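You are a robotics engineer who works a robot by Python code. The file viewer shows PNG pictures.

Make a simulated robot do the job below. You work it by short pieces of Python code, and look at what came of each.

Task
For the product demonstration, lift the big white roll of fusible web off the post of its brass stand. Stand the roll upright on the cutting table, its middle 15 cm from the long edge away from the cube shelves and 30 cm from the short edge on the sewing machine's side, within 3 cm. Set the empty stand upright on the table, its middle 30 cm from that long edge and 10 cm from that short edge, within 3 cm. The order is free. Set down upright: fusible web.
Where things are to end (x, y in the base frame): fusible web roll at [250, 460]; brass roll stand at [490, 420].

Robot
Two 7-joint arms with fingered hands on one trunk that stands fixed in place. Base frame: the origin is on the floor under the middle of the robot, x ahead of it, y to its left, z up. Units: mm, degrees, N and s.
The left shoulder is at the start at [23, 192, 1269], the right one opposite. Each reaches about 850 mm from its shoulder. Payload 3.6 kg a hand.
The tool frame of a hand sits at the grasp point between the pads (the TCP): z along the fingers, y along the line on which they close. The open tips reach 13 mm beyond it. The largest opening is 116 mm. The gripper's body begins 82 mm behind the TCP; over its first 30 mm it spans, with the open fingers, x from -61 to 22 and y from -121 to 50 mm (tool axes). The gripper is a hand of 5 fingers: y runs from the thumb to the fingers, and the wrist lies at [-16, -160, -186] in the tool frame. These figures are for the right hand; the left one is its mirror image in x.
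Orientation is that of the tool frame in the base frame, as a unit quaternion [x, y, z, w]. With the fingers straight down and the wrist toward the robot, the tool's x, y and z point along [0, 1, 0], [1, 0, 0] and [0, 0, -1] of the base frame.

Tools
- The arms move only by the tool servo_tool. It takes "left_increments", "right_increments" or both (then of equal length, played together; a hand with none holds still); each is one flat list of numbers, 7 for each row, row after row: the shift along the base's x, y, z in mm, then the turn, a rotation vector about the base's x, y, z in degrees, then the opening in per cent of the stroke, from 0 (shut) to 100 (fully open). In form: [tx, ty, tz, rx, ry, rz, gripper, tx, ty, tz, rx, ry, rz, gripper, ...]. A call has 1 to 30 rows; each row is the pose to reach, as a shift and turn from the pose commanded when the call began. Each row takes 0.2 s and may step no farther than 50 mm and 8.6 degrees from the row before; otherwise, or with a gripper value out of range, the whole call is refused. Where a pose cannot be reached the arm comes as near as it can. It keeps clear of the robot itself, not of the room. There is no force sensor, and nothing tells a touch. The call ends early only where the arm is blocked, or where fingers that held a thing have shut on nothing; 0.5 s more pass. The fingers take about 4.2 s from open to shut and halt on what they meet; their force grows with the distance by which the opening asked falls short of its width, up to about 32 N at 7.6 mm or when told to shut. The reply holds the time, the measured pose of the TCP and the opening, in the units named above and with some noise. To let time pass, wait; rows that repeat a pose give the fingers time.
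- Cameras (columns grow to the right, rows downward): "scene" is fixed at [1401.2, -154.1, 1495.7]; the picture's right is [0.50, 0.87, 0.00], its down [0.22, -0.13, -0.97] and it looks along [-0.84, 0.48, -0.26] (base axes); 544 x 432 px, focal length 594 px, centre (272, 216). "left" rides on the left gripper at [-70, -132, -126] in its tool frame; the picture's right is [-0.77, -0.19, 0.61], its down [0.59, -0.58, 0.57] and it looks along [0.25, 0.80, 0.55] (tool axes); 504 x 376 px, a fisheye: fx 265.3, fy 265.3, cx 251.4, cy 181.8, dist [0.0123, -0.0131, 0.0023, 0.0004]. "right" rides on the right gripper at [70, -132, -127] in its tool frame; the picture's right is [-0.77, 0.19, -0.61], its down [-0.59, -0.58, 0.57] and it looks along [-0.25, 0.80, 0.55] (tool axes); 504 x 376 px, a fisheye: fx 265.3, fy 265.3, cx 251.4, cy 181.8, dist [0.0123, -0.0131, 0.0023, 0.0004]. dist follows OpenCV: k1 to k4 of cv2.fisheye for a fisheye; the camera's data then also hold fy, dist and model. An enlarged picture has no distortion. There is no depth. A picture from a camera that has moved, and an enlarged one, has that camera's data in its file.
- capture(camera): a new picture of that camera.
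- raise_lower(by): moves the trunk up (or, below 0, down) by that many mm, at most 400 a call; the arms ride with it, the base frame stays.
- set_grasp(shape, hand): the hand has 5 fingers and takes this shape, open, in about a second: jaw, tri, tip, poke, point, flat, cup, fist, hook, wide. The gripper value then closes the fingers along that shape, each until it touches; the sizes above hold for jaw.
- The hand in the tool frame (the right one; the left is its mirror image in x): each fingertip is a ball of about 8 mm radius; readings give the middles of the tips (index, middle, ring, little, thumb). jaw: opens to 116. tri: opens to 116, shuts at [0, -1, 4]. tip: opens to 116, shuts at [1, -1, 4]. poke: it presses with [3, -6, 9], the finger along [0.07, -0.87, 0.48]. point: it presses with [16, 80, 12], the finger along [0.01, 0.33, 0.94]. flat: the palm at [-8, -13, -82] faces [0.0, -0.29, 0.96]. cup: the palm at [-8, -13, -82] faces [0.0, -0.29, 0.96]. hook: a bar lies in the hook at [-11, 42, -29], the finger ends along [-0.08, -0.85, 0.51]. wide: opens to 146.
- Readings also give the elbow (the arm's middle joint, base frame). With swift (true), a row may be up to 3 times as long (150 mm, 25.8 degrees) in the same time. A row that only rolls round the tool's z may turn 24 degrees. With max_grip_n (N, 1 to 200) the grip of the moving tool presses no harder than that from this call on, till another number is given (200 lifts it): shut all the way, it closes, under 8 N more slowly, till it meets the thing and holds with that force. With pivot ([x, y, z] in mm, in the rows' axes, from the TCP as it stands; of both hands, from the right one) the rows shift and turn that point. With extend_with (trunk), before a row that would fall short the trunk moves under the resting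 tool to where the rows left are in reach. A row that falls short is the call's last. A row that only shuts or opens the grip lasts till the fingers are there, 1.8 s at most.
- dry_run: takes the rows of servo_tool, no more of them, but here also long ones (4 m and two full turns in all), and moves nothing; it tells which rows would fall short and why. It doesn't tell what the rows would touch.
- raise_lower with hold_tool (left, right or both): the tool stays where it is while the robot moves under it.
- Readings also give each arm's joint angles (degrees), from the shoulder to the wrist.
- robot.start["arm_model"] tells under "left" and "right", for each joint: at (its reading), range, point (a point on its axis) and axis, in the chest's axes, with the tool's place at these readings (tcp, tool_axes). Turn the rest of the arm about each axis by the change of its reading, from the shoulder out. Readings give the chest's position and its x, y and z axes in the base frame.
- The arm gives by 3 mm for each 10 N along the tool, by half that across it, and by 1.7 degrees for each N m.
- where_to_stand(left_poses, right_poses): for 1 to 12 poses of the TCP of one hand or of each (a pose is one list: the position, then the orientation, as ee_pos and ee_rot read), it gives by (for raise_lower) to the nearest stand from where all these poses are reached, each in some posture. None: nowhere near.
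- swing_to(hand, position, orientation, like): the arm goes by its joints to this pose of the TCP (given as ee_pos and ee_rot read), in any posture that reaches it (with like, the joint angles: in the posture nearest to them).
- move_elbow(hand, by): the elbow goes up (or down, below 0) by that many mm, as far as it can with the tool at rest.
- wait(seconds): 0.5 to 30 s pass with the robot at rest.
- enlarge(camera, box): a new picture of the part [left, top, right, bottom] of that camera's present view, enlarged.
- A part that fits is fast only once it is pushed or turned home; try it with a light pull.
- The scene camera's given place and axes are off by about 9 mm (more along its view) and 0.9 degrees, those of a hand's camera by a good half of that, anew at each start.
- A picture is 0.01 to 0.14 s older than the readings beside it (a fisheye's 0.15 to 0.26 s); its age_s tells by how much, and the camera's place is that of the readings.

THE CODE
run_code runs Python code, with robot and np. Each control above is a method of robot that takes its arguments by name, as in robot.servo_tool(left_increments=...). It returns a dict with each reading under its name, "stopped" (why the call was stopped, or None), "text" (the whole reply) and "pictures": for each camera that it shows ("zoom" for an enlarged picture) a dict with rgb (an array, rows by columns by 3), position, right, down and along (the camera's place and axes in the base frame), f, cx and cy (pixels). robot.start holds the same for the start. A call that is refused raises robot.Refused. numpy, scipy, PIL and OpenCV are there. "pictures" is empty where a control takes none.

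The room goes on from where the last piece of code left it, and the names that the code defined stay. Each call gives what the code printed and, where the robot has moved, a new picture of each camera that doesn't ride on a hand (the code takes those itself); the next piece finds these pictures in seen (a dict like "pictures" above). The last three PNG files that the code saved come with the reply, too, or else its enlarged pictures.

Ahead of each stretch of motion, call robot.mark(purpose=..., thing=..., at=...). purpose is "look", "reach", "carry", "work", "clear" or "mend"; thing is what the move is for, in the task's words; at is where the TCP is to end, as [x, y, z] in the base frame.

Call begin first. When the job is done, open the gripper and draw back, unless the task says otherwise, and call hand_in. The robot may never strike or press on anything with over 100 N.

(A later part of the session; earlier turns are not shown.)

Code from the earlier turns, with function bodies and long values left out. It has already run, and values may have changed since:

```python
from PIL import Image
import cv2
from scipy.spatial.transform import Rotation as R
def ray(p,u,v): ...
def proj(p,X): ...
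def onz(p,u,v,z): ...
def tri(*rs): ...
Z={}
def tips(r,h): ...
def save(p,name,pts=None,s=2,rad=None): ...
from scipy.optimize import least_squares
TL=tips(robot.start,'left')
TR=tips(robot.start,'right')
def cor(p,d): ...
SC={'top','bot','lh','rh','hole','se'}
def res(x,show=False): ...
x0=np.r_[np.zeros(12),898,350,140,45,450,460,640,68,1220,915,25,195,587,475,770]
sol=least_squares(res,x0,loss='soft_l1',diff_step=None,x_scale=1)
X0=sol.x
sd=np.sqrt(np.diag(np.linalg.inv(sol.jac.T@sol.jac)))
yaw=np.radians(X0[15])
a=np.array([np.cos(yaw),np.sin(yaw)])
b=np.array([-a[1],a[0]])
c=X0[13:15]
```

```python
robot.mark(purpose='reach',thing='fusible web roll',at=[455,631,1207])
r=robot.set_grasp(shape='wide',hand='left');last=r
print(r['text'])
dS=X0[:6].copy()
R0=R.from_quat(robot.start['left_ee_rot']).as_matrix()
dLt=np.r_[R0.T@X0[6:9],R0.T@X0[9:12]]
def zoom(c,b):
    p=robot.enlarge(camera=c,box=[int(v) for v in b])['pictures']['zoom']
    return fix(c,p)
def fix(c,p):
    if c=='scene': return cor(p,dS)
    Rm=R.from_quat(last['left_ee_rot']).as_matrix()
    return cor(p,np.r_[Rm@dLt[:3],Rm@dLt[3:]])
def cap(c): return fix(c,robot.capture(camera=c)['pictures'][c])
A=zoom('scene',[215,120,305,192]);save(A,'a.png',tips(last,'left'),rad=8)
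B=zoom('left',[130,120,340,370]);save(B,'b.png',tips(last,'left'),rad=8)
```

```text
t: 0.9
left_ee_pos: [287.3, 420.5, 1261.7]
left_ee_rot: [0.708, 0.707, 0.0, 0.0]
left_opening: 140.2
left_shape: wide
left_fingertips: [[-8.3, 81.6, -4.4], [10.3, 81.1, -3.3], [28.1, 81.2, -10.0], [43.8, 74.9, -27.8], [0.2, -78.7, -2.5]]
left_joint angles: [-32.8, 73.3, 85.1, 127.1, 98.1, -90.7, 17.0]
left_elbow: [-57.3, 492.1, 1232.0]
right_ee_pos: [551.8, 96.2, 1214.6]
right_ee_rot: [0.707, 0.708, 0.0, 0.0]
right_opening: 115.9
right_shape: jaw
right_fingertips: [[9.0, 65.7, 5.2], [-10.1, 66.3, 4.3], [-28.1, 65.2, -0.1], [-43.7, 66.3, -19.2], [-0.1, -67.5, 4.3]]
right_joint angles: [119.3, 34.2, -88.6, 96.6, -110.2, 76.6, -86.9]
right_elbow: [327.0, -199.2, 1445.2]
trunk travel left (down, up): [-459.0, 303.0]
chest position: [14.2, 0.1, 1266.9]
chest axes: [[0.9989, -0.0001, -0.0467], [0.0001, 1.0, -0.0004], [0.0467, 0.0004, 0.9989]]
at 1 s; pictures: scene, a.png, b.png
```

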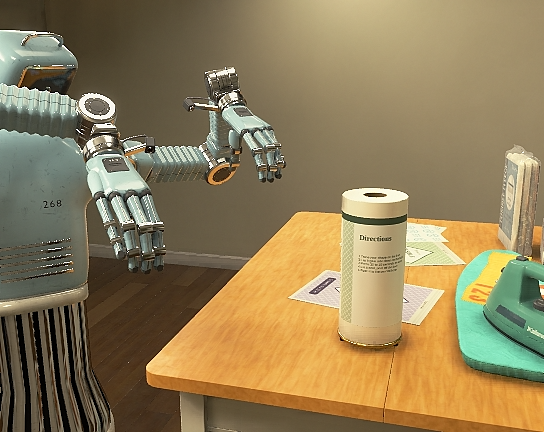

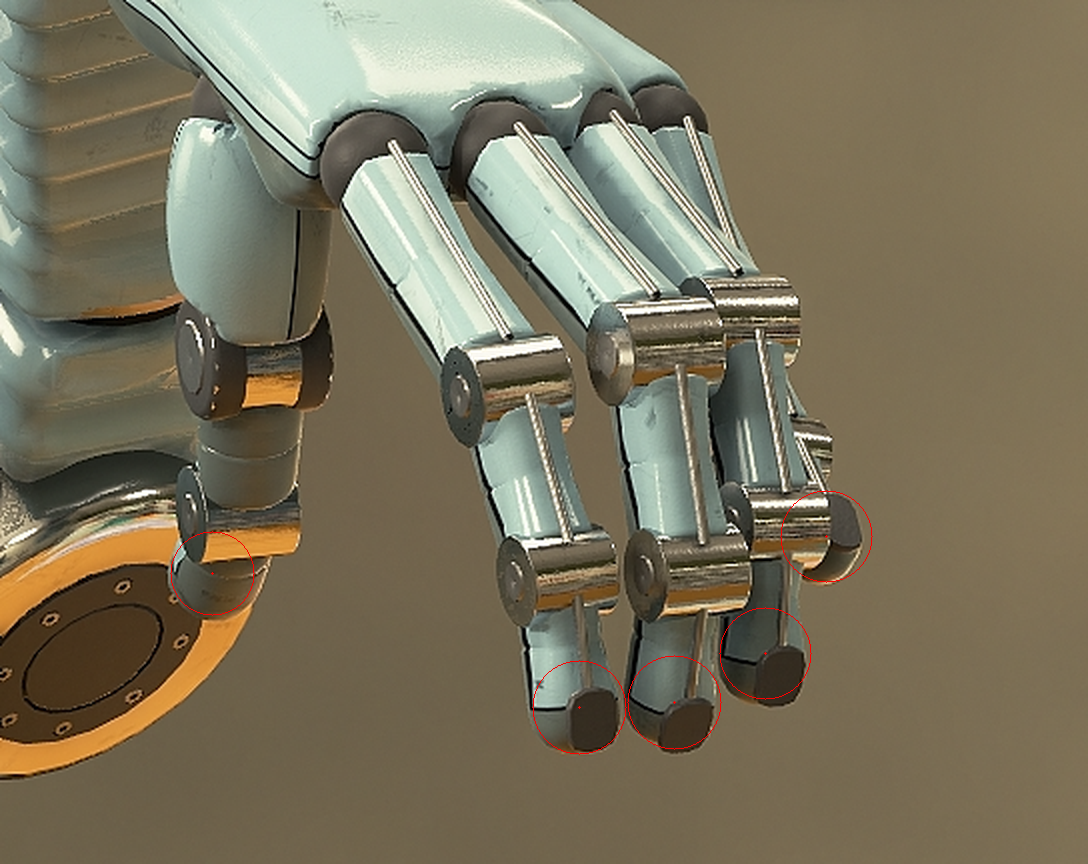

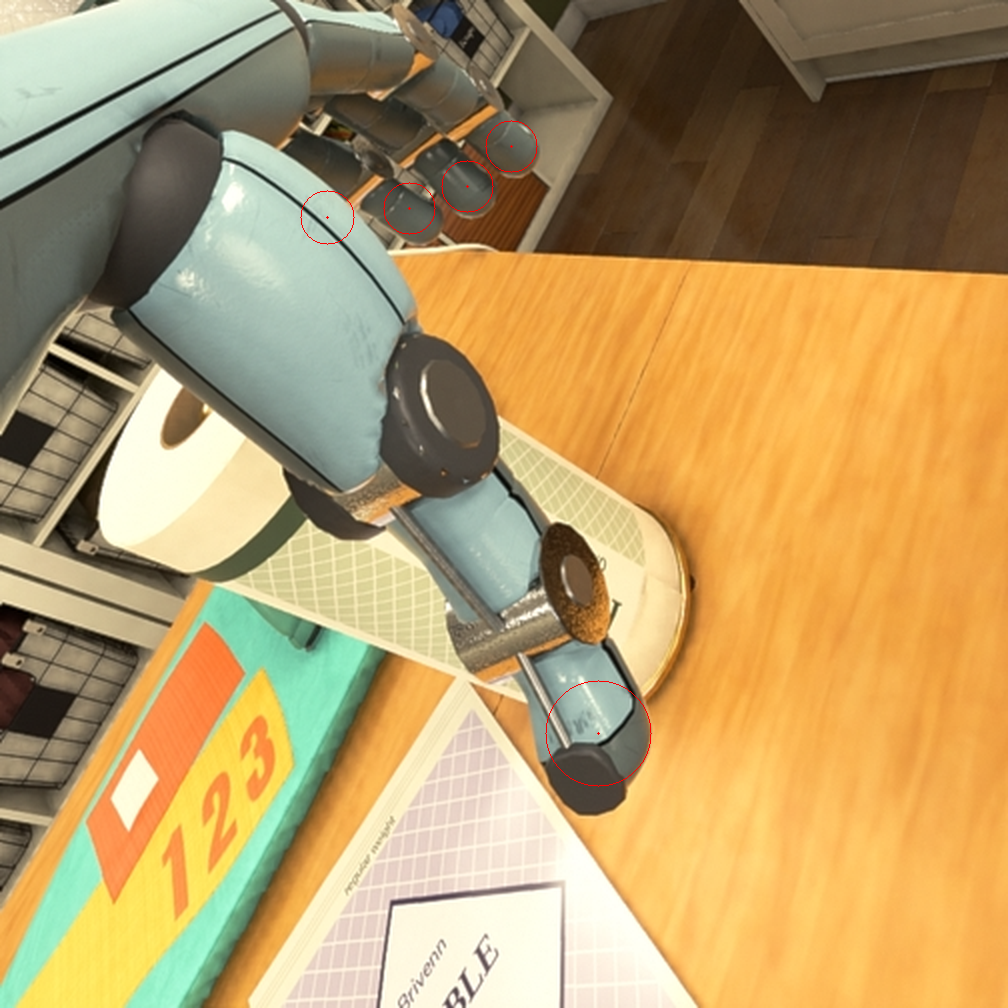

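```python
def tool(X,r=None):
    r=r or last
    return R.from_quat(r['left_ee_rot']).as_matrix().T@(np.array(X)-r['left_ee_pos'])
for n,s,l in [('thIP',(190,513),(574,580)),('thMCP',(192,358),(443,405)),('thCMC',(225,115),(165,200)),('iDIP',(513,578),(484,90)),('iPIP',(458,395),(414,30))]:
    X,e=tri(ray(A,s[0]/2,s[1]/2),ray(B,l[0]/2,l[1]/2));print(n,tool(X).round(1),np.round(e,1))
def ori(yaw,g):
    y=np.radians(yaw);g=np.radians(g);h=np.array([np.cos(y),np.sin(y),0]);dn=np.array([0,0,-1.])
    Y=h*np.cos(g)+dn*np.sin(g);Zt=dn*np.cos(g)-h*np.sin(g)
    return R.from_matrix(np.stack([np.cross(Y,Zt),Y,Zt],1))
RC=np.array([451.8,634.0]);ZTOP=1223.4;ZT=901.3
for g in (0,10,15,20):
    h=np.array([np.cos(np.radians(50)),np.sin(np.radians(50))]);q=list(ori(50,g).as_quat())
    for n,P in [('grasp',[*(RC+46*h),1203]),('high',[*(RC+46*h),1535]),('over',[*(np.array([350,550])+46*h),1535]),('put',[*(np.array([250,460])+46*h),1190])]:
        print(g,n,robot.where_to_stand(left_poses=[[float(v) for v in P+q]])['text'].replace('\n',' '))
K=zoom('left',[125,220,155,250]);K2=cor(Z['hole'],dS)
t=np.linspace(0,2*np.pi,40)
ring=lambda c,r,z:np.stack([c[0]+r*np.cos(t),c[1]+r*np.sin(t),z+0*t],1)
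save(K,'a.png',[[*RC,1211]],rad=8);save(K2,'b.png',[[*RC,1211]],rad=8);save(K2,'c.png',ring(RC,23.2,ZTOP))
```

```text
thIP [-10.5 -64.5 -17. ] [0.4 0.4]
thMCP [-15.2 -51.2 -48.2] [1. 1.]
thCMC [-12.1 -42.3 -93. ] [0.9 0.9]
iDIP [-17.1  75.2 -26.3] [0.2 0.2]
iPIP [-19.7  61.4 -55.8] [0.4 0.4]
0 grasp by: 100.0
0 high by: 300.0
0 over by: 200.0
0 put by: 0.0
10 grasp by: 100.0
10 high by: None
10 over by: 300.0
10 put by: 0.0
15 grasp by: 100.0
15 high by: None
15 over by: 300.0
15 put by: 0.0
20 grasp by: None
20 high by: None
20 over by: 300.0
20 put by: 0.0
at 1 s; pictures: scene, a.png, b.png, c.png
```

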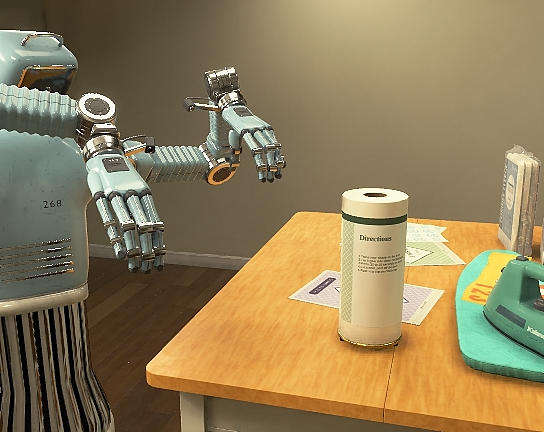

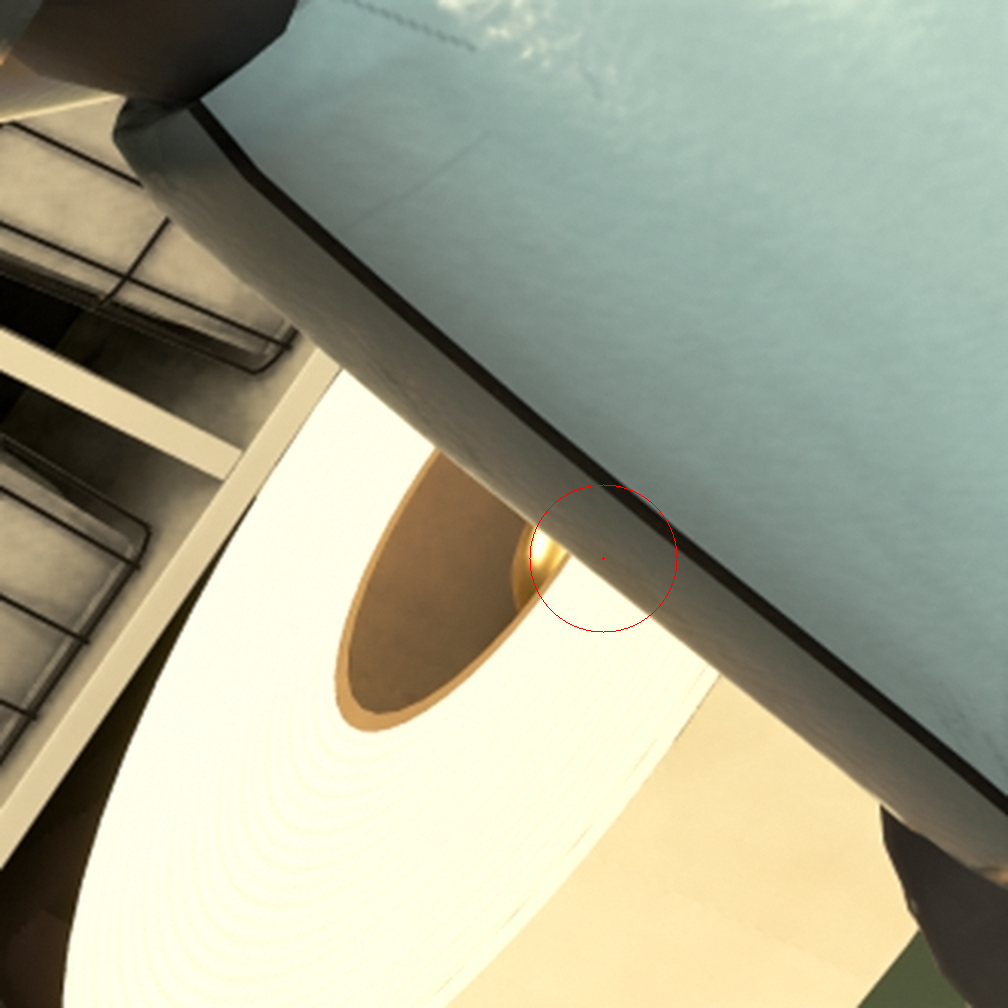

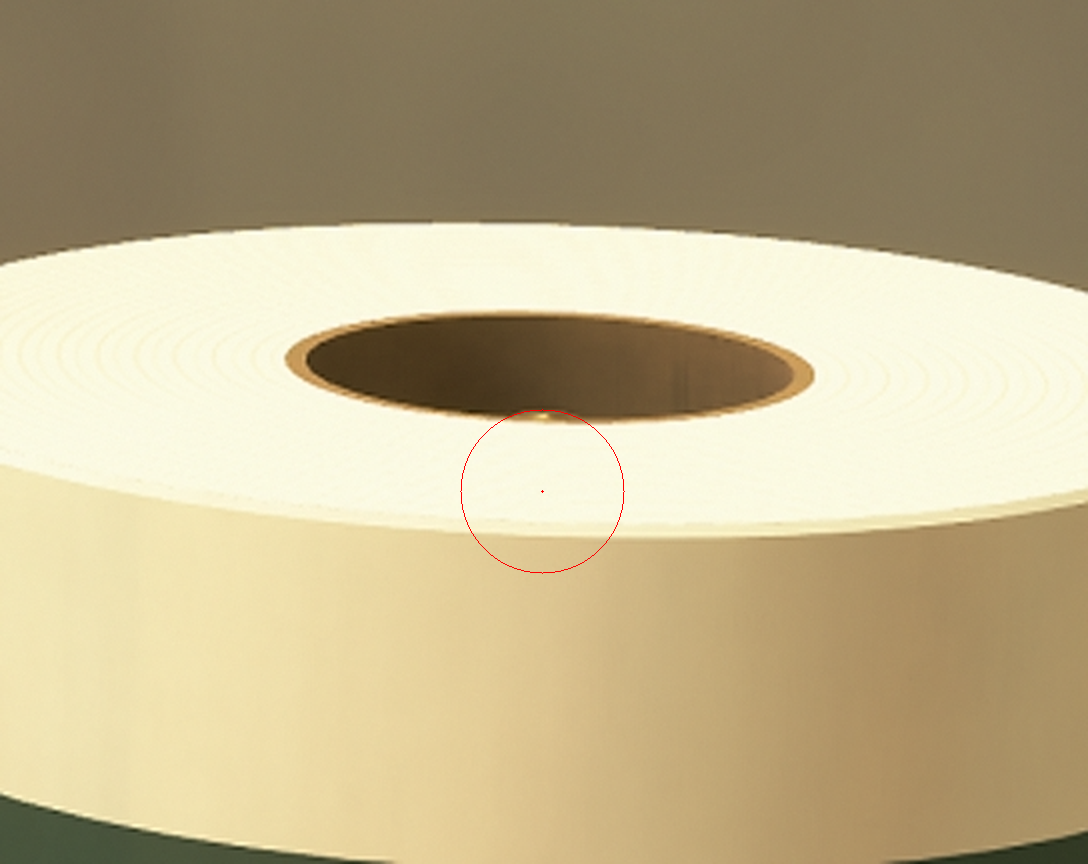

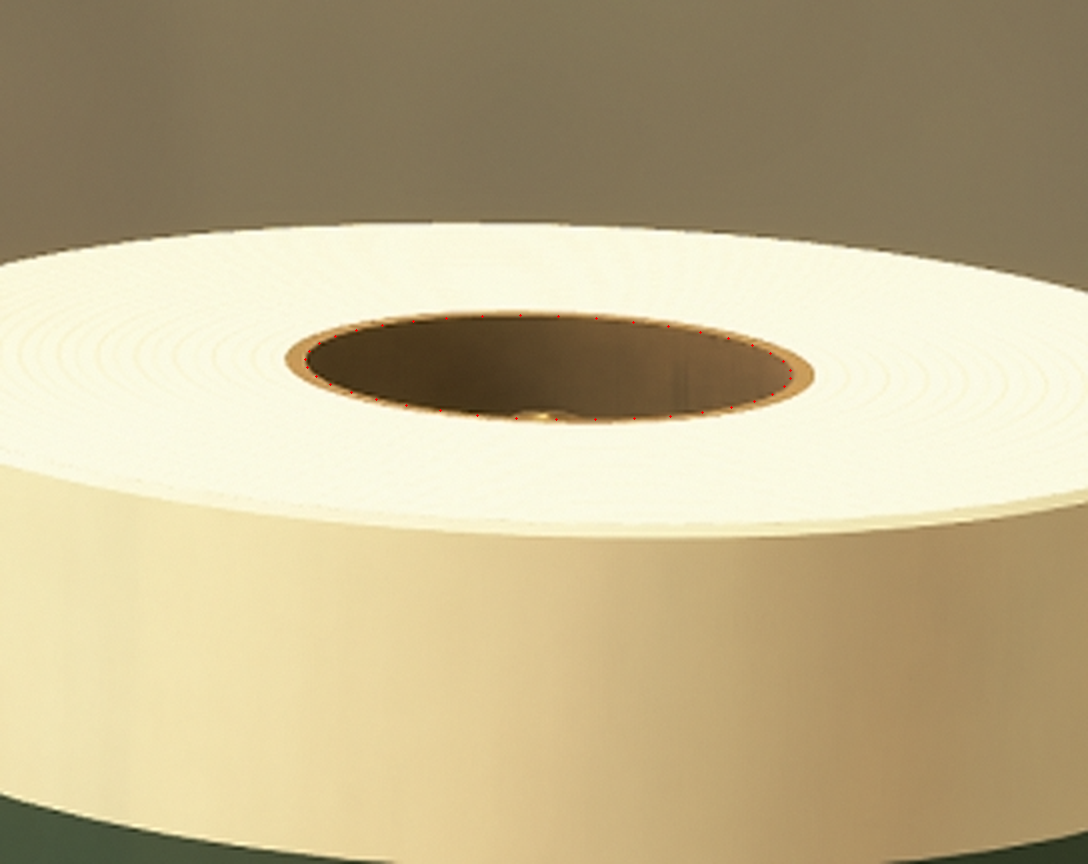

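```python
Cb=cor(Z['bot'],dS)
for uv in [(119,271),(412,300)]:
    X=onz(Cb,*uv,ZT)[:2]-RC;print(X.round(1),np.hypot(*X).round(1),np.degrees(np.arctan2(X[1],X[0])).round())
def hd(y): return np.array([np.cos(np.radians(y)),np.sin(np.radians(y))])
for yw in (15,25,35,50):
    for g in (0,4,8):
        q=list(ori(yw,g).as_quat());o=[]
        for z in (1205,1530,1545,1560,1580):
            o.append(robot.where_to_stand(left_poses=[[float(v) for v in [*(RC+48*hd(yw)),z]+q]]).get('by'))
        print(yw,g,o)
```

```text
[-14.6 -66.1] 67.7 -102.0
[64.7 19.9] 67.6 17.0
15 0 [100.0, 300.0, 300.0, 300.0, None]
15 4 [100.0, None, None, None, None]
15 8 [100.0, None, None, None, None]
25 0 [100.0, 300.0, 300.0, 300.0, 300.0]
25 4 [100.0, 300.0, 300.0, 300.0, None]
25 8 [100.0, None, None, None, None]
35 0 [100.0, 300.0, 300.0, 300.0, 300.0]
35 4 [100.0, 300.0, 300.0, 300.0, 300.0]
35 8 [100.0, 300.0, None, None, None]
50 0 [100.0, 300.0, 300.0, 300.0, 300.0]
50 4 [100.0, 300.0, 300.0, 300.0, 300.0]
50 8 [100.0, 300.0, 300.0, None, None]
at 1 s; pictures: scene
```

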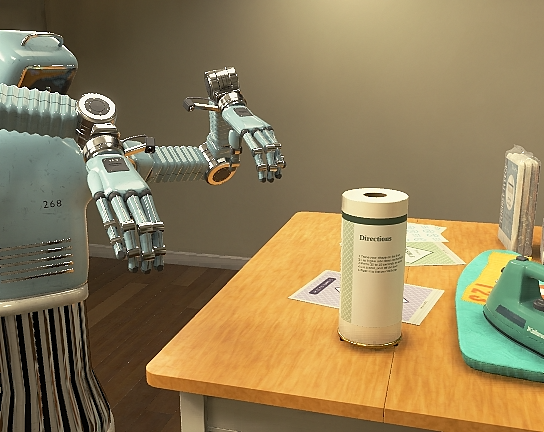

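```python
YAW=28;GAM=3
H=np.r_[hd(YAW),0];Xl=np.array([-H[1],H[0],0])
robot.mark(purpose='reach',thing='fusible web roll',at=[float(v) for v in np.r_[RC,1210]+52*H])
t0=last['t'];last=robot.raise_lower(by=110);print(last['t']-t0,last['stopped'])
def show(r=None):
    r=r or last
    print('t',r['t'],'stopped',r['stopped'],'pos',r['left_ee_pos'],'rot',r['left_ee_rot'],'open',r['left_opening']);print(' tips',r['left_fingertips']);print(' q',r['left_joint angles'],'elbow',r['left_elbow'],'chest',r['chest position'],r['trunk travel left (down, up)'])
show()
cmdP=np.array(last['left_ee_pos']);cmdR=R.from_quat(last['left_ee_rot']);cmdG=100.
def ease(n):
    s=np.arange(1,n+1)/n;return .5-.5*np.cos(np.pi*s)
def rows_of(poses):
    o=[]
    for P,Q,g in poses: o+=[*(np.array(P)-cmdP),*np.degrees((Q*cmdR.inv()).as_rotvec()),g]
    return [float(v) for v in o]
def path(P,Q=None,g=None,n=10,via=()):
    Q=cmdR if Q is None else Q;g=cmdG if g is None else g
    rv=(Q*cmdR.inv()).as_rotvec();o=[]
    for i,s in enumerate(ease(n)):
        pts=[cmdP,*[np.array(v,float) for v in via],np.array(P,float)]
        while len(pts)>1: pts=[a*(1-s)+b*s for a,b in zip(pts,pts[1:])]
        o.append((pts[0],R.from_rotvec(rv*s)*cmdR,cmdG+(g-cmdG)*min(1,(i+1)/max(1,n-1))))
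    return o
def go(poses,**k):
    global last,cmdP,cmdR,cmdG
    last=robot.servo_tool(left_increments=rows_of(poses),**k)
    cmdP,cmdR,cmdG=np.array(poses[-1][0],float),poses[-1][1],poses[-1][2]
    show();print(' cmd',cmdP.round(1),'rot err',np.degrees((R.from_quat(last['left_ee_rot'])*cmdR.inv()).as_rotvec()).round(2))
    if last['stopped']: print(last['text'])
pc=lambda mm:100*mm/146.
Q=ori(YAW,GAM);OP=56
thumb=np.array([0,-(OP/2+8.7),4.])
hover=np.r_[RC,ZTOP+22]+14.5*H-Q.apply(thumb)
pp=path(hover,Q,pc(OP),n=18,via=[hover+[-30,-35,100]])
print(hover,robot.dry_run(left_increments=rows_of(pp))['text'])
```

```text
1.9 None
t 2.8 stopped None pos [287.3, 419.9, 1371.1] rot [0.708, 0.707, 0.0, 0.0] open 141.0
 tips [[-8.3, 81.6, -4.4], [10.2, 80.5, -4.7], [27.7, 81.7, -10.2], [45.0, 78.4, -32.5], [0.2, -78.7, -2.5]]
 q [-17.0, 72.7, 75.0, 126.7, 93.5, -100.2, 18.4] elbow [-22.0, 497.1, 1315.7] chest [4.2, 1.5, 1375.9] [-569.0, 193.0]
[ 497.14734758  658.11161241 1247.47378854] every row is in reach
left fingertips at the last pose, as now bent (base frame): [[572.0, 688.0, 1248.0], [563.0, 705.0, 1249.0], [556.0, 721.0, 1254.0], [546.0, 735.0, 1276.0], [427.0, 621.0, 1254.0]]
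at 3 s; pictures: scene
```

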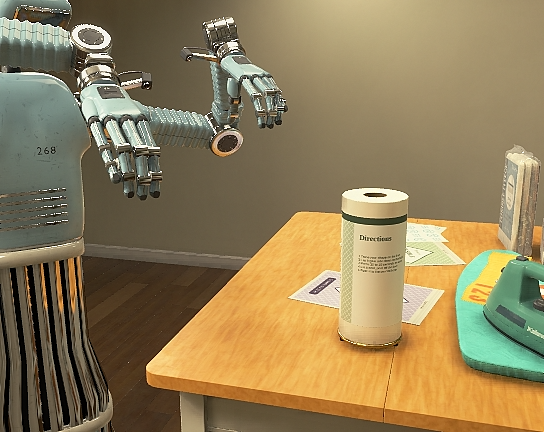

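```python
go(pp)
def around(c,X,w,h=None):
    p=cap(c);u,v=proj(p,X)[0];h=h or (w*.8 if c=='scene' else w)
    Hh,W=p['rgb'].shape[:2]
    l=min(max(u-w/2,0),W-w);tp=min(max(v-h/2,0),Hh-h)
    return zoom(c,[l,tp,l+w,tp+h])
T=tips(last,'left');print(T.round(1))
A=around('scene',np.r_[RC,ZTOP+20]+25*H,100);save(A,'a.png',T,rad=8)
B=around('left',np.r_[RC,ZTOP],100);save(B,'b.png',np.r_[ring(RC,23.2,ZTOP),[[*RC,1209]],T])
Cc=cap('left');save(Cc,'c.png',np.r_[ring(RC,68,ZTOP),T])
```

```text
t 7.4 stopped None pos [496.2, 656.4, 1248.9] rot [0.514, 0.858, -0.021, -0.012] open 57.9
 tips [[-8.4, 36.1, 5.3], [10.3, 35.8, 4.9], [26.6, 36.6, -0.9], [44.2, 39.1, -15.7], [-0.1, -37.9, 5.5]]
 q [19.3, 88.3, -2.9, 69.7, 73.4, -59.7, 14.8] elbow [93.3, 499.2, 1378.4] chest [4.7, 0.0, 1374.8] [-569.0, 193.0]
 cmd [ 497.1  658.1 1247.5] rot err [ 0.06 -0.23  0.15]
[[ 531.7  665.9 1241.9]
 [ 522.7  682.2 1242.3]
 [ 515.9  697.1 1248. ]
 [ 510.4  714.2 1262.6]
 [ 462.6  638.3 1245.2]]
at 7 s; pictures: scene, a.png, b.png, c.png
```

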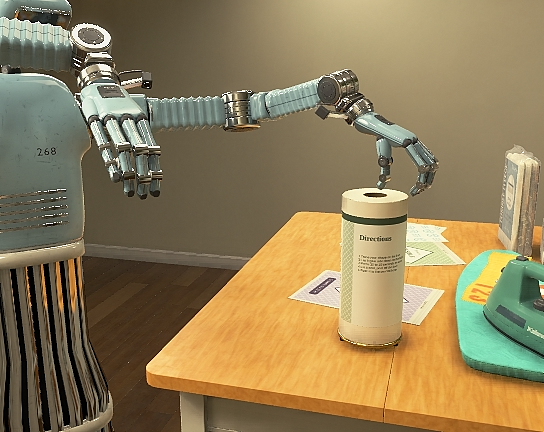

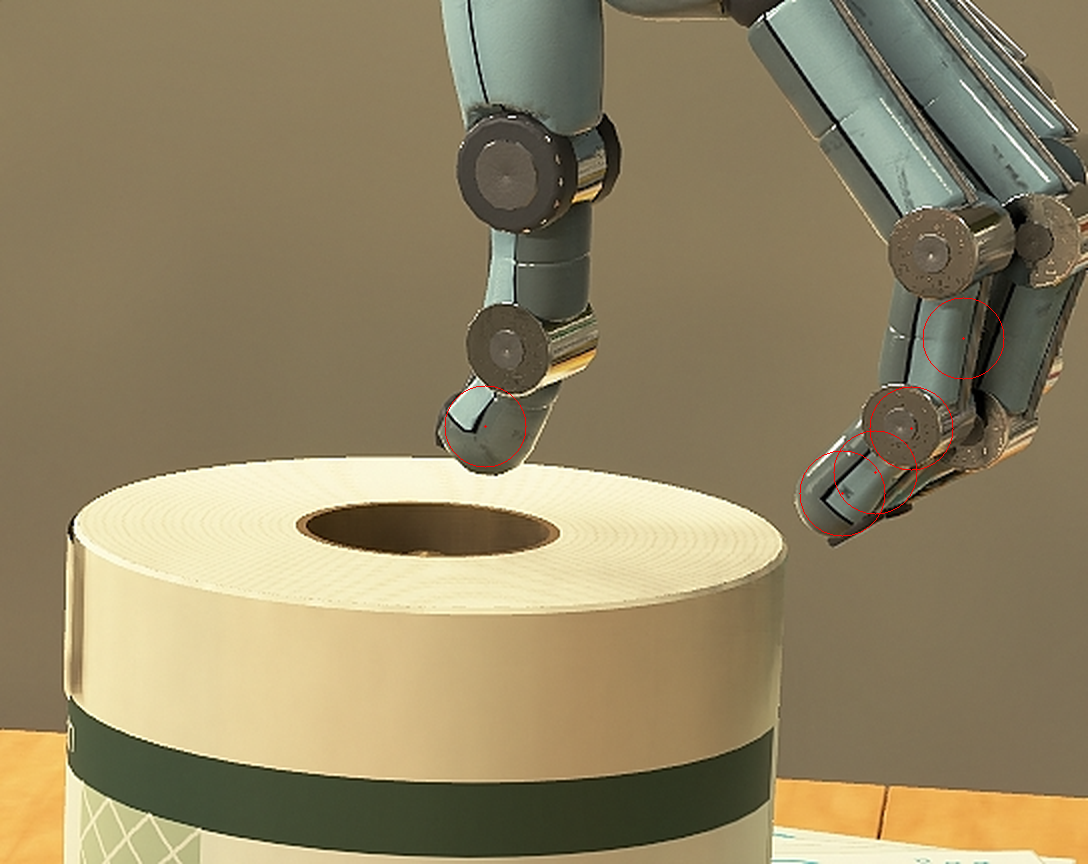

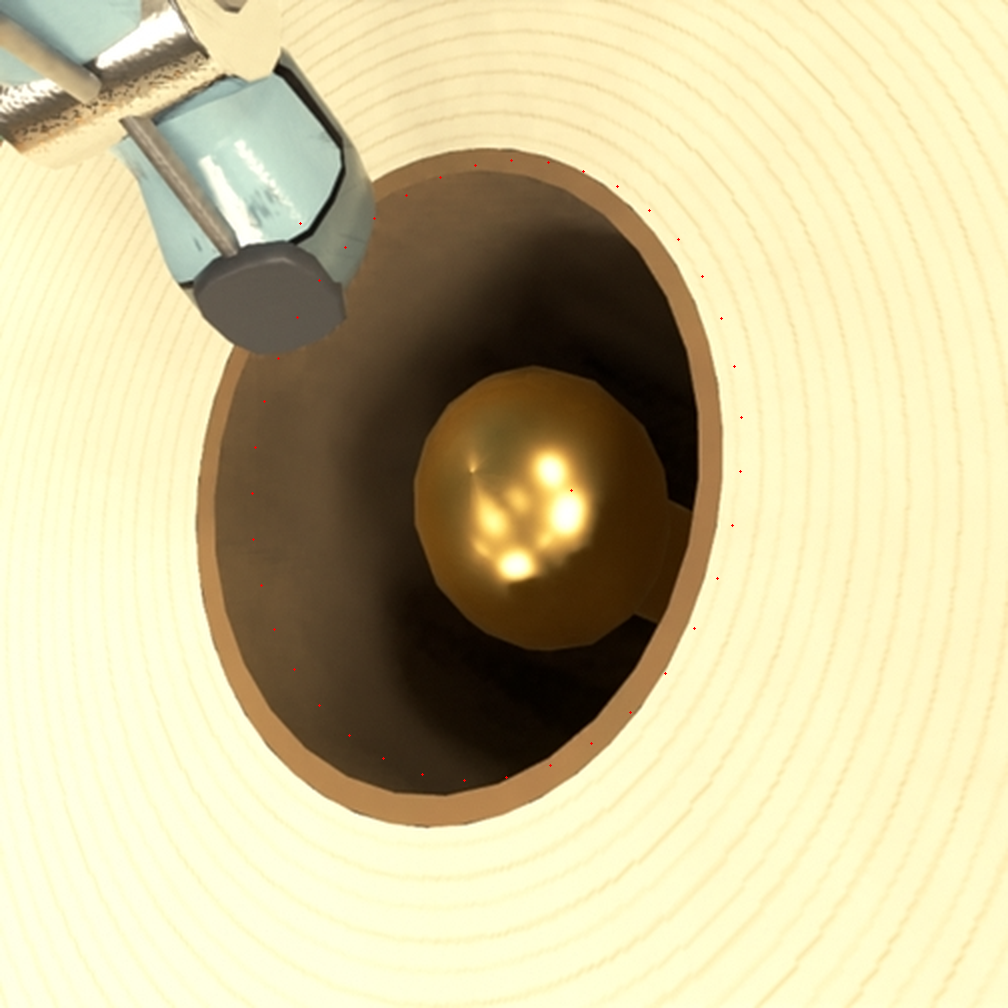

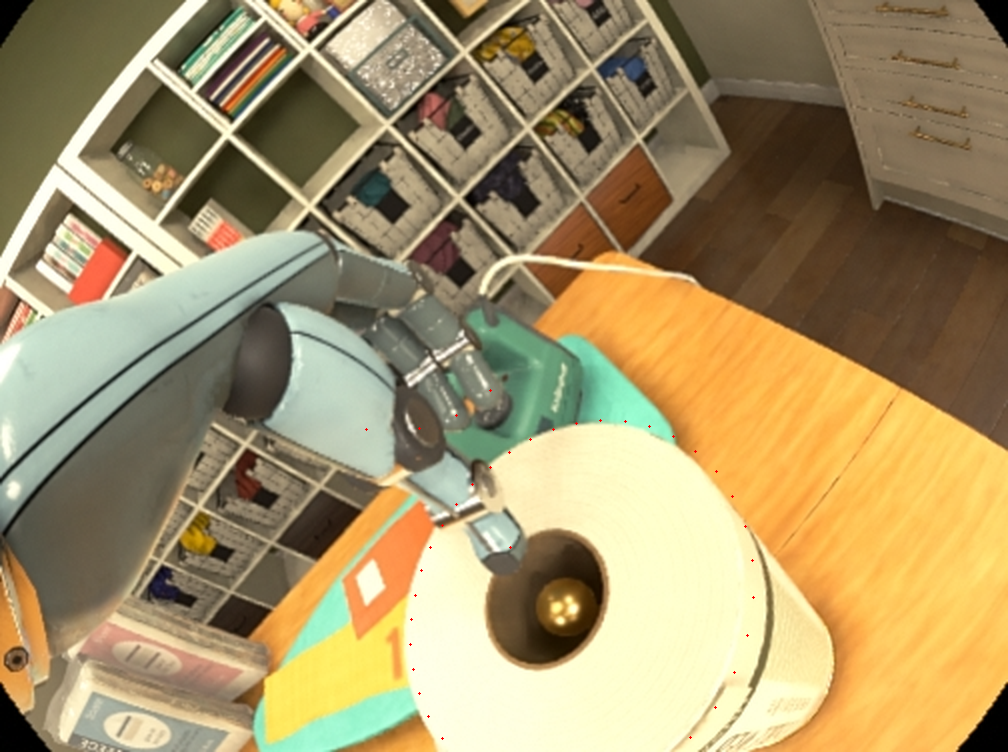

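```python
A1,B1,r1=A,B,last
im=B1['rgb'].astype(int)
mask=(im[:,:,1]<190).astype(np.uint8)
cs,_=cv2.findContours(mask,cv2.RETR_EXTERNAL,cv2.CHAIN_APPROX_NONE);c=max(cs,key=len)[:,0,:].astype(float)+.5
c=c[(c[:,0]>195)|(c[:,1]>185)][::10]
def fitc(p,c,z):
    P=np.array([onz(p,u,v,z)[:2] for u,v in c])
    s=least_squares(lambda x:np.hypot(*(P-x[:2]).T)-x[2],[*P.mean(0),25]);return s.x,np.abs(s.fun).max()
for z in (1220,1223.4,1226,1229): print(z,fitc(B1,c,z))
for z in (1223.4,1226):
    f,_=fitc(B1,c,z);X=np.r_[f[:2],z];d=X-B1['position'];print('tri',tri((B1['position'],d/np.linalg.norm(d)),ray(A1,428/2,529/2)))
ks=np.array([ray(B1,u/2,v/2)[1] for u,v in [(533,365),(414,490),(548,650),(667,500),(460,614),(635,412),(452,400)]])
n=np.linalg.lstsq(ks,np.ones(len(ks)),rcond=None)[0];ang=np.arccos(1/np.linalg.norm(n));n/=np.linalg.norm(n)
for z in (1207,1209,1211):
    s=(z-B1['position'][2])/n[2];print('knob',B1['position']+s*n,s*np.sin(ang))
B2=around('left',T[4],60);save(B2,'a.png',T[4:],rad=8)
A2=around('scene',T[4],45);save(A2,'b.png',T[4:],rad=8)
B3=around('left',T[0],70);save(B3,'c.png',T,rad=8)
```

```text
1220 (array([451.4181826 , 640.06362237,  25.95155934]), np.float64(0.18011921941500475))
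1223.4 (array([450.6860395 , 637.67887362,  25.38010906]), np.float64(0.17615301530216598))
1226 (array([450.12616537, 635.85524223,  24.94311767]), np.float64(0.1731200356865017))
1229 (array([449.48015675, 633.75105217,  24.43889683]), np.float64(0.16962044382220043))
tri (array([ 450.16941084,  636.63241113, 1223.31470408]), [np.float64(0.9969214996898221), np.float64(0.9969214996897613)])
tri (array([ 450.16941084,  636.63241113, 1223.31470408]), [np.float64(0.996921499676821), np.float64(0.9969214996767813)])
knob [ 450.97032206  638.19710868 1207.        ] 11.022019569606849
knob [ 450.57844435  636.92554926 1209.        ] 10.890339398429408
knob [ 450.18656664  635.65398985 1211.        ] 10.758659227251965
at 7 s; pictures: a.png, b.png, c.png
```

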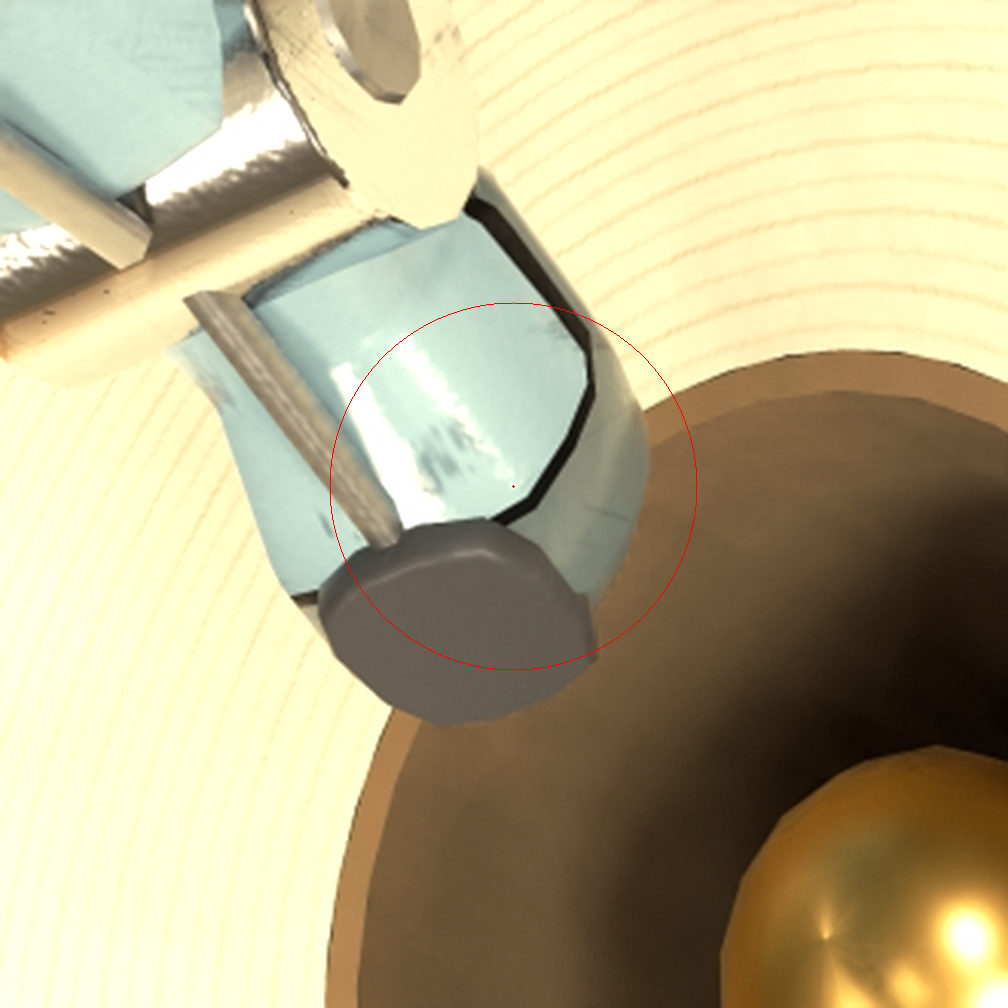

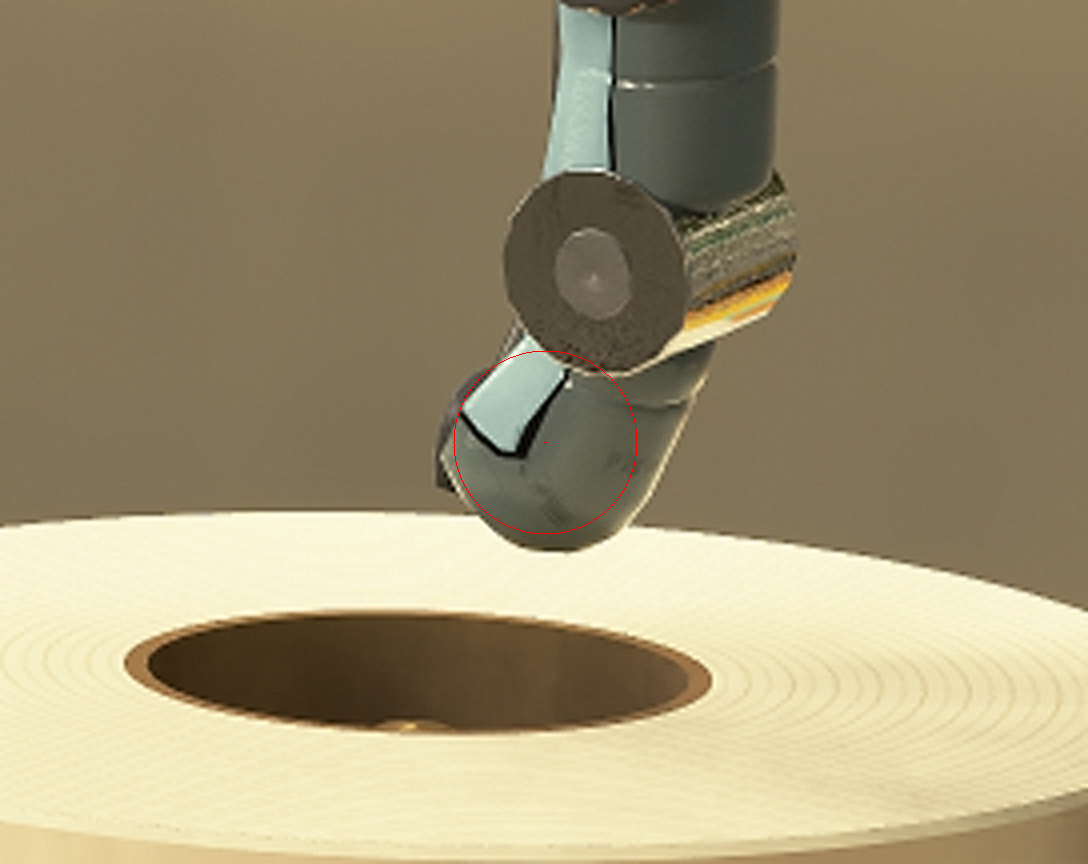

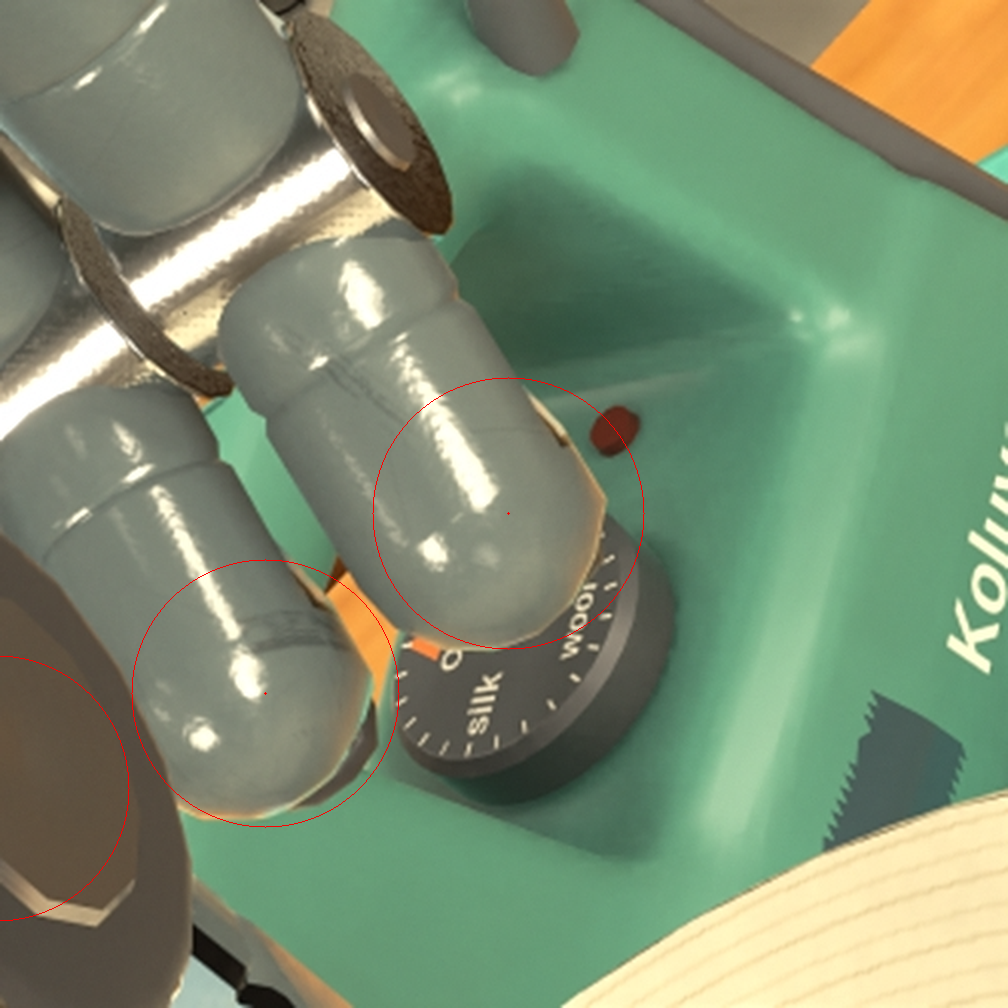

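```python
RC=np.array([450.4,636.9]);KN=np.r_[RC,1208.5]
Tv,e=tri(ray(B2,230,237.5),ray(A2,275,227.5));print(Tv,e,T[4])
thumbc=cmdR.inv().apply(Tv-cmdP);print('thumb in commanded tool frame',thumbc)
YAW=23;Q=ori(YAW,2);H=np.r_[hd(YAW),0];Xl=np.array([-H[1],H[0],0]);HA=np.r_[hd(25),0]
def at(r_,d): return np.r_[RC,ZTOP-d]+r_*HA-Q.apply(thumbc)
print(at(14.3,-4),at(18.5,7))
assert np.linalg.norm(Tv-T[4])<6
robot.mark(purpose='reach',thing='fusible web roll',at=[float(v) for v in at(18,12.5)])
pp=path(at(14.2,-5),Q,n=4)+[(at(r_,d),Q,cmdG) for r_,d in [(14.5,-2),(15.3,.5),(16.5,2.5),(17.8,4.8),(18.6,7)]]
go(pp)
T=tips(last,'left');print(T.round(1))
A=around('scene',np.r_[RC,ZTOP+10]+25*H,100);save(A,'a.png',np.r_[ring(RC,68,ZTOP),T])
B=around('left',np.r_[RC,ZTOP],110);save(B,'b.png',np.r_[ring(RC,23.2,ZTOP),[KN],T])
Cc=zoom('scene',[320,290,420,370]);save(Cc,'c.png')
```

```text
[ 462.573008    640.22909939 1244.74343381] [np.float64(1.3044432346173442), np.float64(1.3044432346173656)] [ 462.63734521  638.32214987 1245.2380964 ]
thumb in commanded tool frame [  0.44234741 -38.72642336   4.76366757]
[ 499.31221877  657.72361843 1230.80923299] [ 503.11871148  659.49861513 1219.80923299]
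t 9.6 stopped None pos [500.9, 658.7, 1224.9] rot [0.55, 0.835, -0.014, -0.012] open 57.1
 tips [[-8.4, 36.1, 5.3], [10.3, 35.8, 4.9], [26.6, 36.6, -0.9], [44.2, 39.1, -15.7], [-0.1, -37.9, 5.5]]
 q [18.1, 85.3, -2.0, 67.1, 75.8, -56.2, 6.4] elbow [92.7, 501.4, 1362.4] chest [3.1, 0.2, 1374.0] [-569.0, 193.0]
 cmd [ 503.2  659.5 1219.8] rot err [0.21 0.19 0.25]
[[ 537.2  665.2 1218.2]
 [ 529.5  682.2 1218.7]
 [ 524.   697.6 1224.6]
 [ 519.9  714.9 1239.4]
 [ 465.9  643.6 1220.8]]
at 10 s; pictures: scene, a.png, b.png, c.png
```

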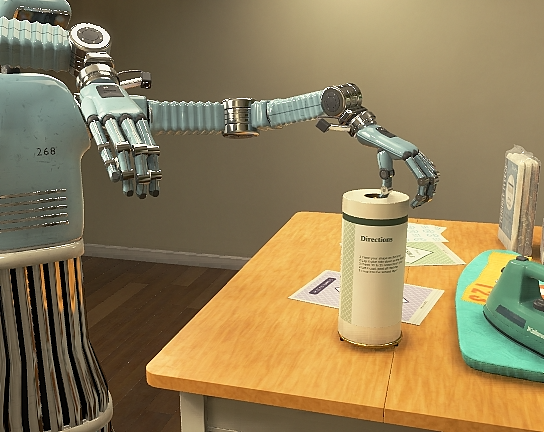

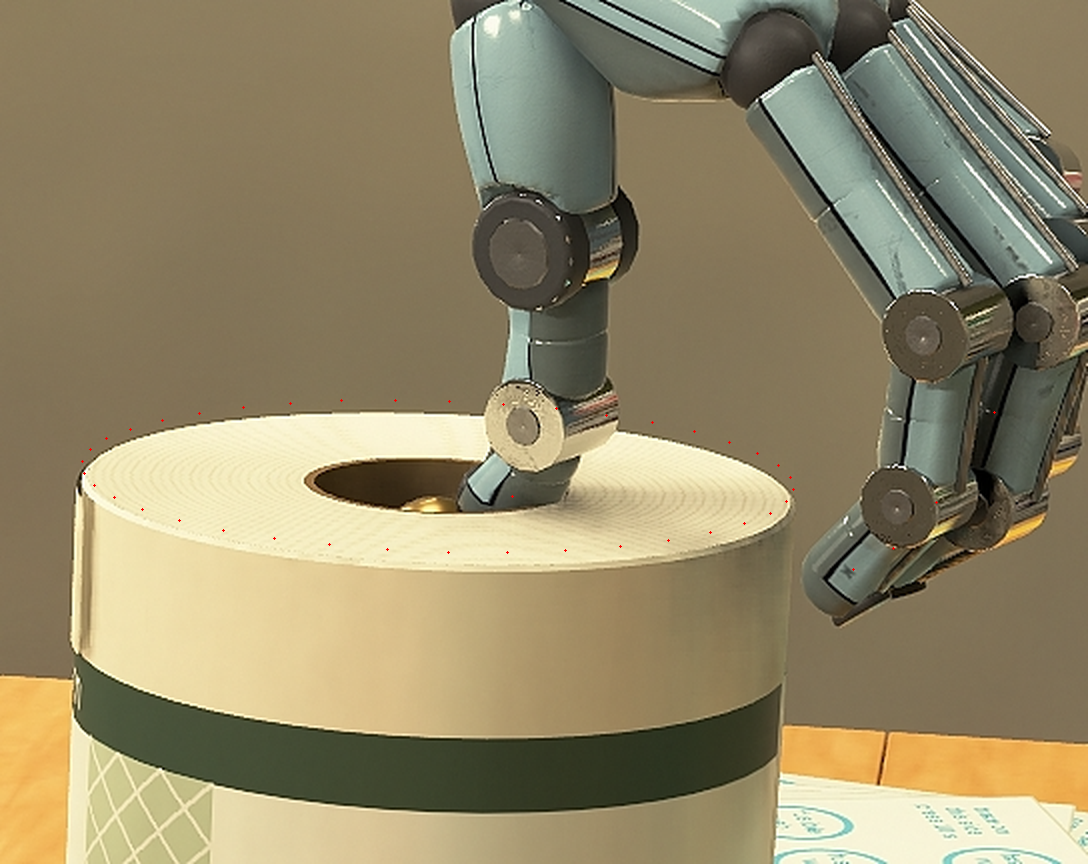

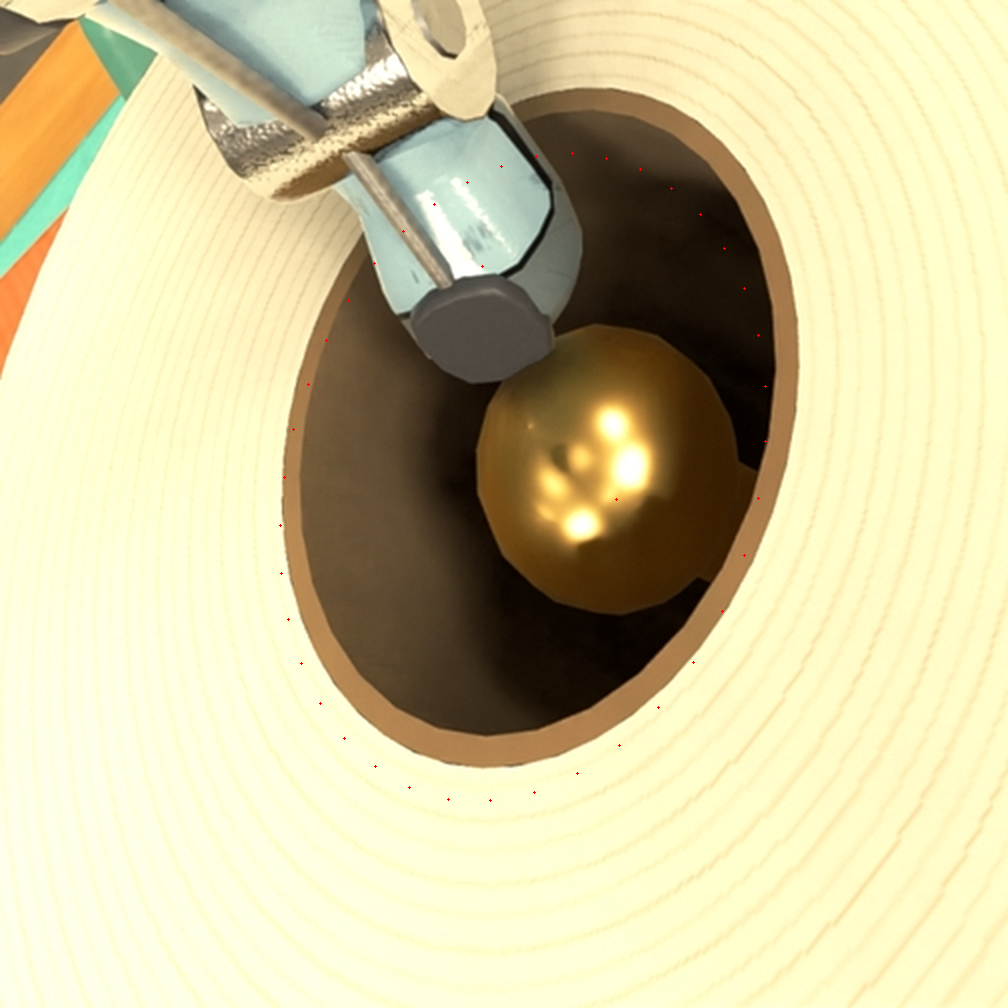

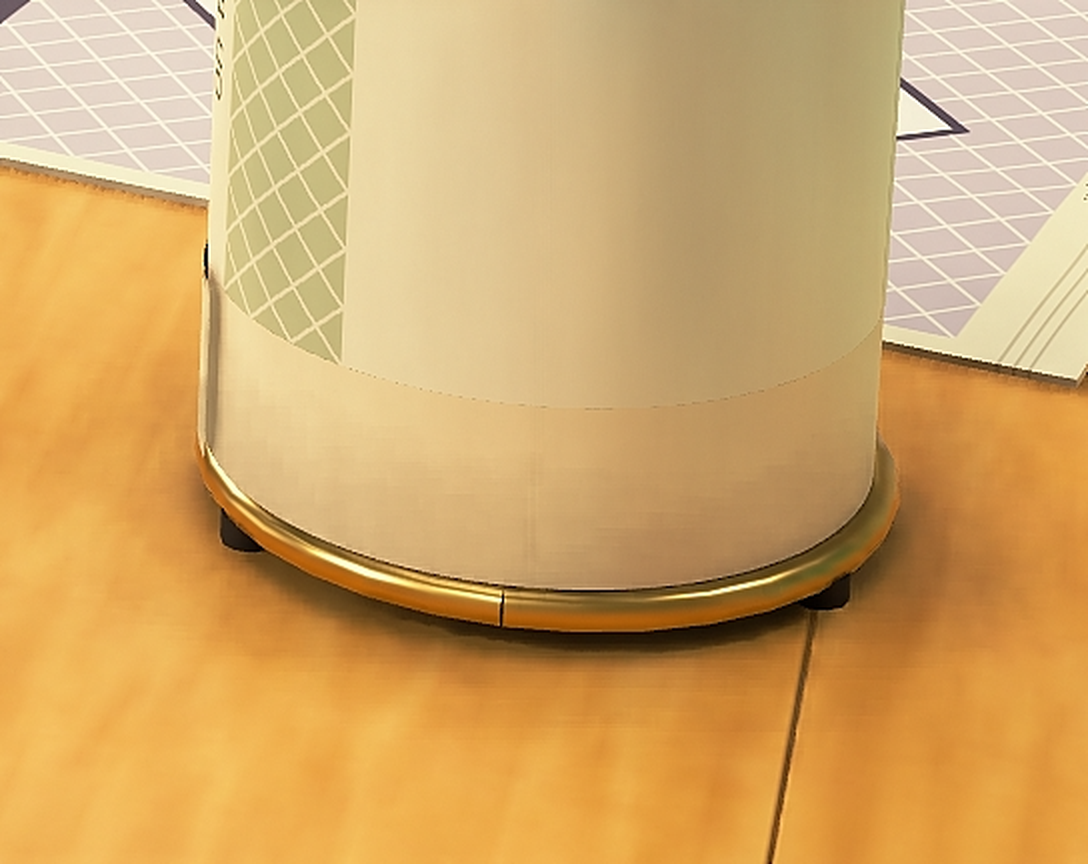

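```python
def cone(p,uvs):
    ks=np.array([ray(p,u/2,v/2)[1] for u,v in uvs]);n=np.linalg.lstsq(ks,np.ones(len(ks)),rcond=None)[0]
    return p['position'],n/np.linalg.norm(n)
def rel(X): d=X-np.r_[RC,ZTOP];return np.array([d@H,d@Xl,d[2]]).round(1)
A4=zoom('scene',[350,178,400,218]);save(A4,'a.png')
def core(B,sel):
    im=B['rgb'].astype(int);mask=(im[:,:,1]<190).astype(np.uint8)
    cs,_=cv2.findContours(mask,cv2.RETR_EXTERNAL,cv2.CHAIN_APPROX_NONE);c=max(cs,key=cv2.contourArea)[:,0,:].astype(float)+.5
    return c[sel(c[:,0],c[:,1])][::8]
c=core(B,lambda u,v:(u>275)|((v>160)&(u>120)))
f,e=fitc(B,c,1222);print(f,e);d=np.r_[f[:2],1222]-B['position']
X,e=tri((B['position'],d/np.linalg.norm(d)),ray(A,437/2,486/2));print('hole',rel(X),e)
o,n=cone(B,[(600,324),(476,460),(620,614),(737,460),(520,575),(700,370),(520,355)]);print('knob',rel(o+n*(1208.7-o[2])/n[2]))
print('thumb reading',rel(T[4]),'cmd',rel(cmdP+cmdR.apply(thumbc)))
b0=Z['bot']['rgb'].astype(int);b1=Cc['rgb'].astype(int)
Image.fromarray(np.clip(128+2*(b1-b0),0,255).astype(np.uint8)).resize((1088,864)).save('b.png')
L=cap('left');save(L,'c.png')
print([cap('left')['position'].round(1) for i in range(4)])
```

```text
[455.12846989 637.15363851  25.36180509] 6.267374487048215
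hole [ 3.1 -2.8 -1.2] [np.float64(1.158602143705913), np.float64(1.1586021437061864)]
knob [  2.9  -0.  -14.7]
thumb reading [16.9  0.1 -2.6] cmd [18.6  0.6 -7. ]
[array([ 411.6,  537.7, 1346.8]), array([ 411.6,  537.7, 1346.8]), array([ 411.6,  537.7, 1346.8]), array([ 411.6,  537.7, 1346.8])]
at 10 s; pictures: a.png, b.png, c.png
```

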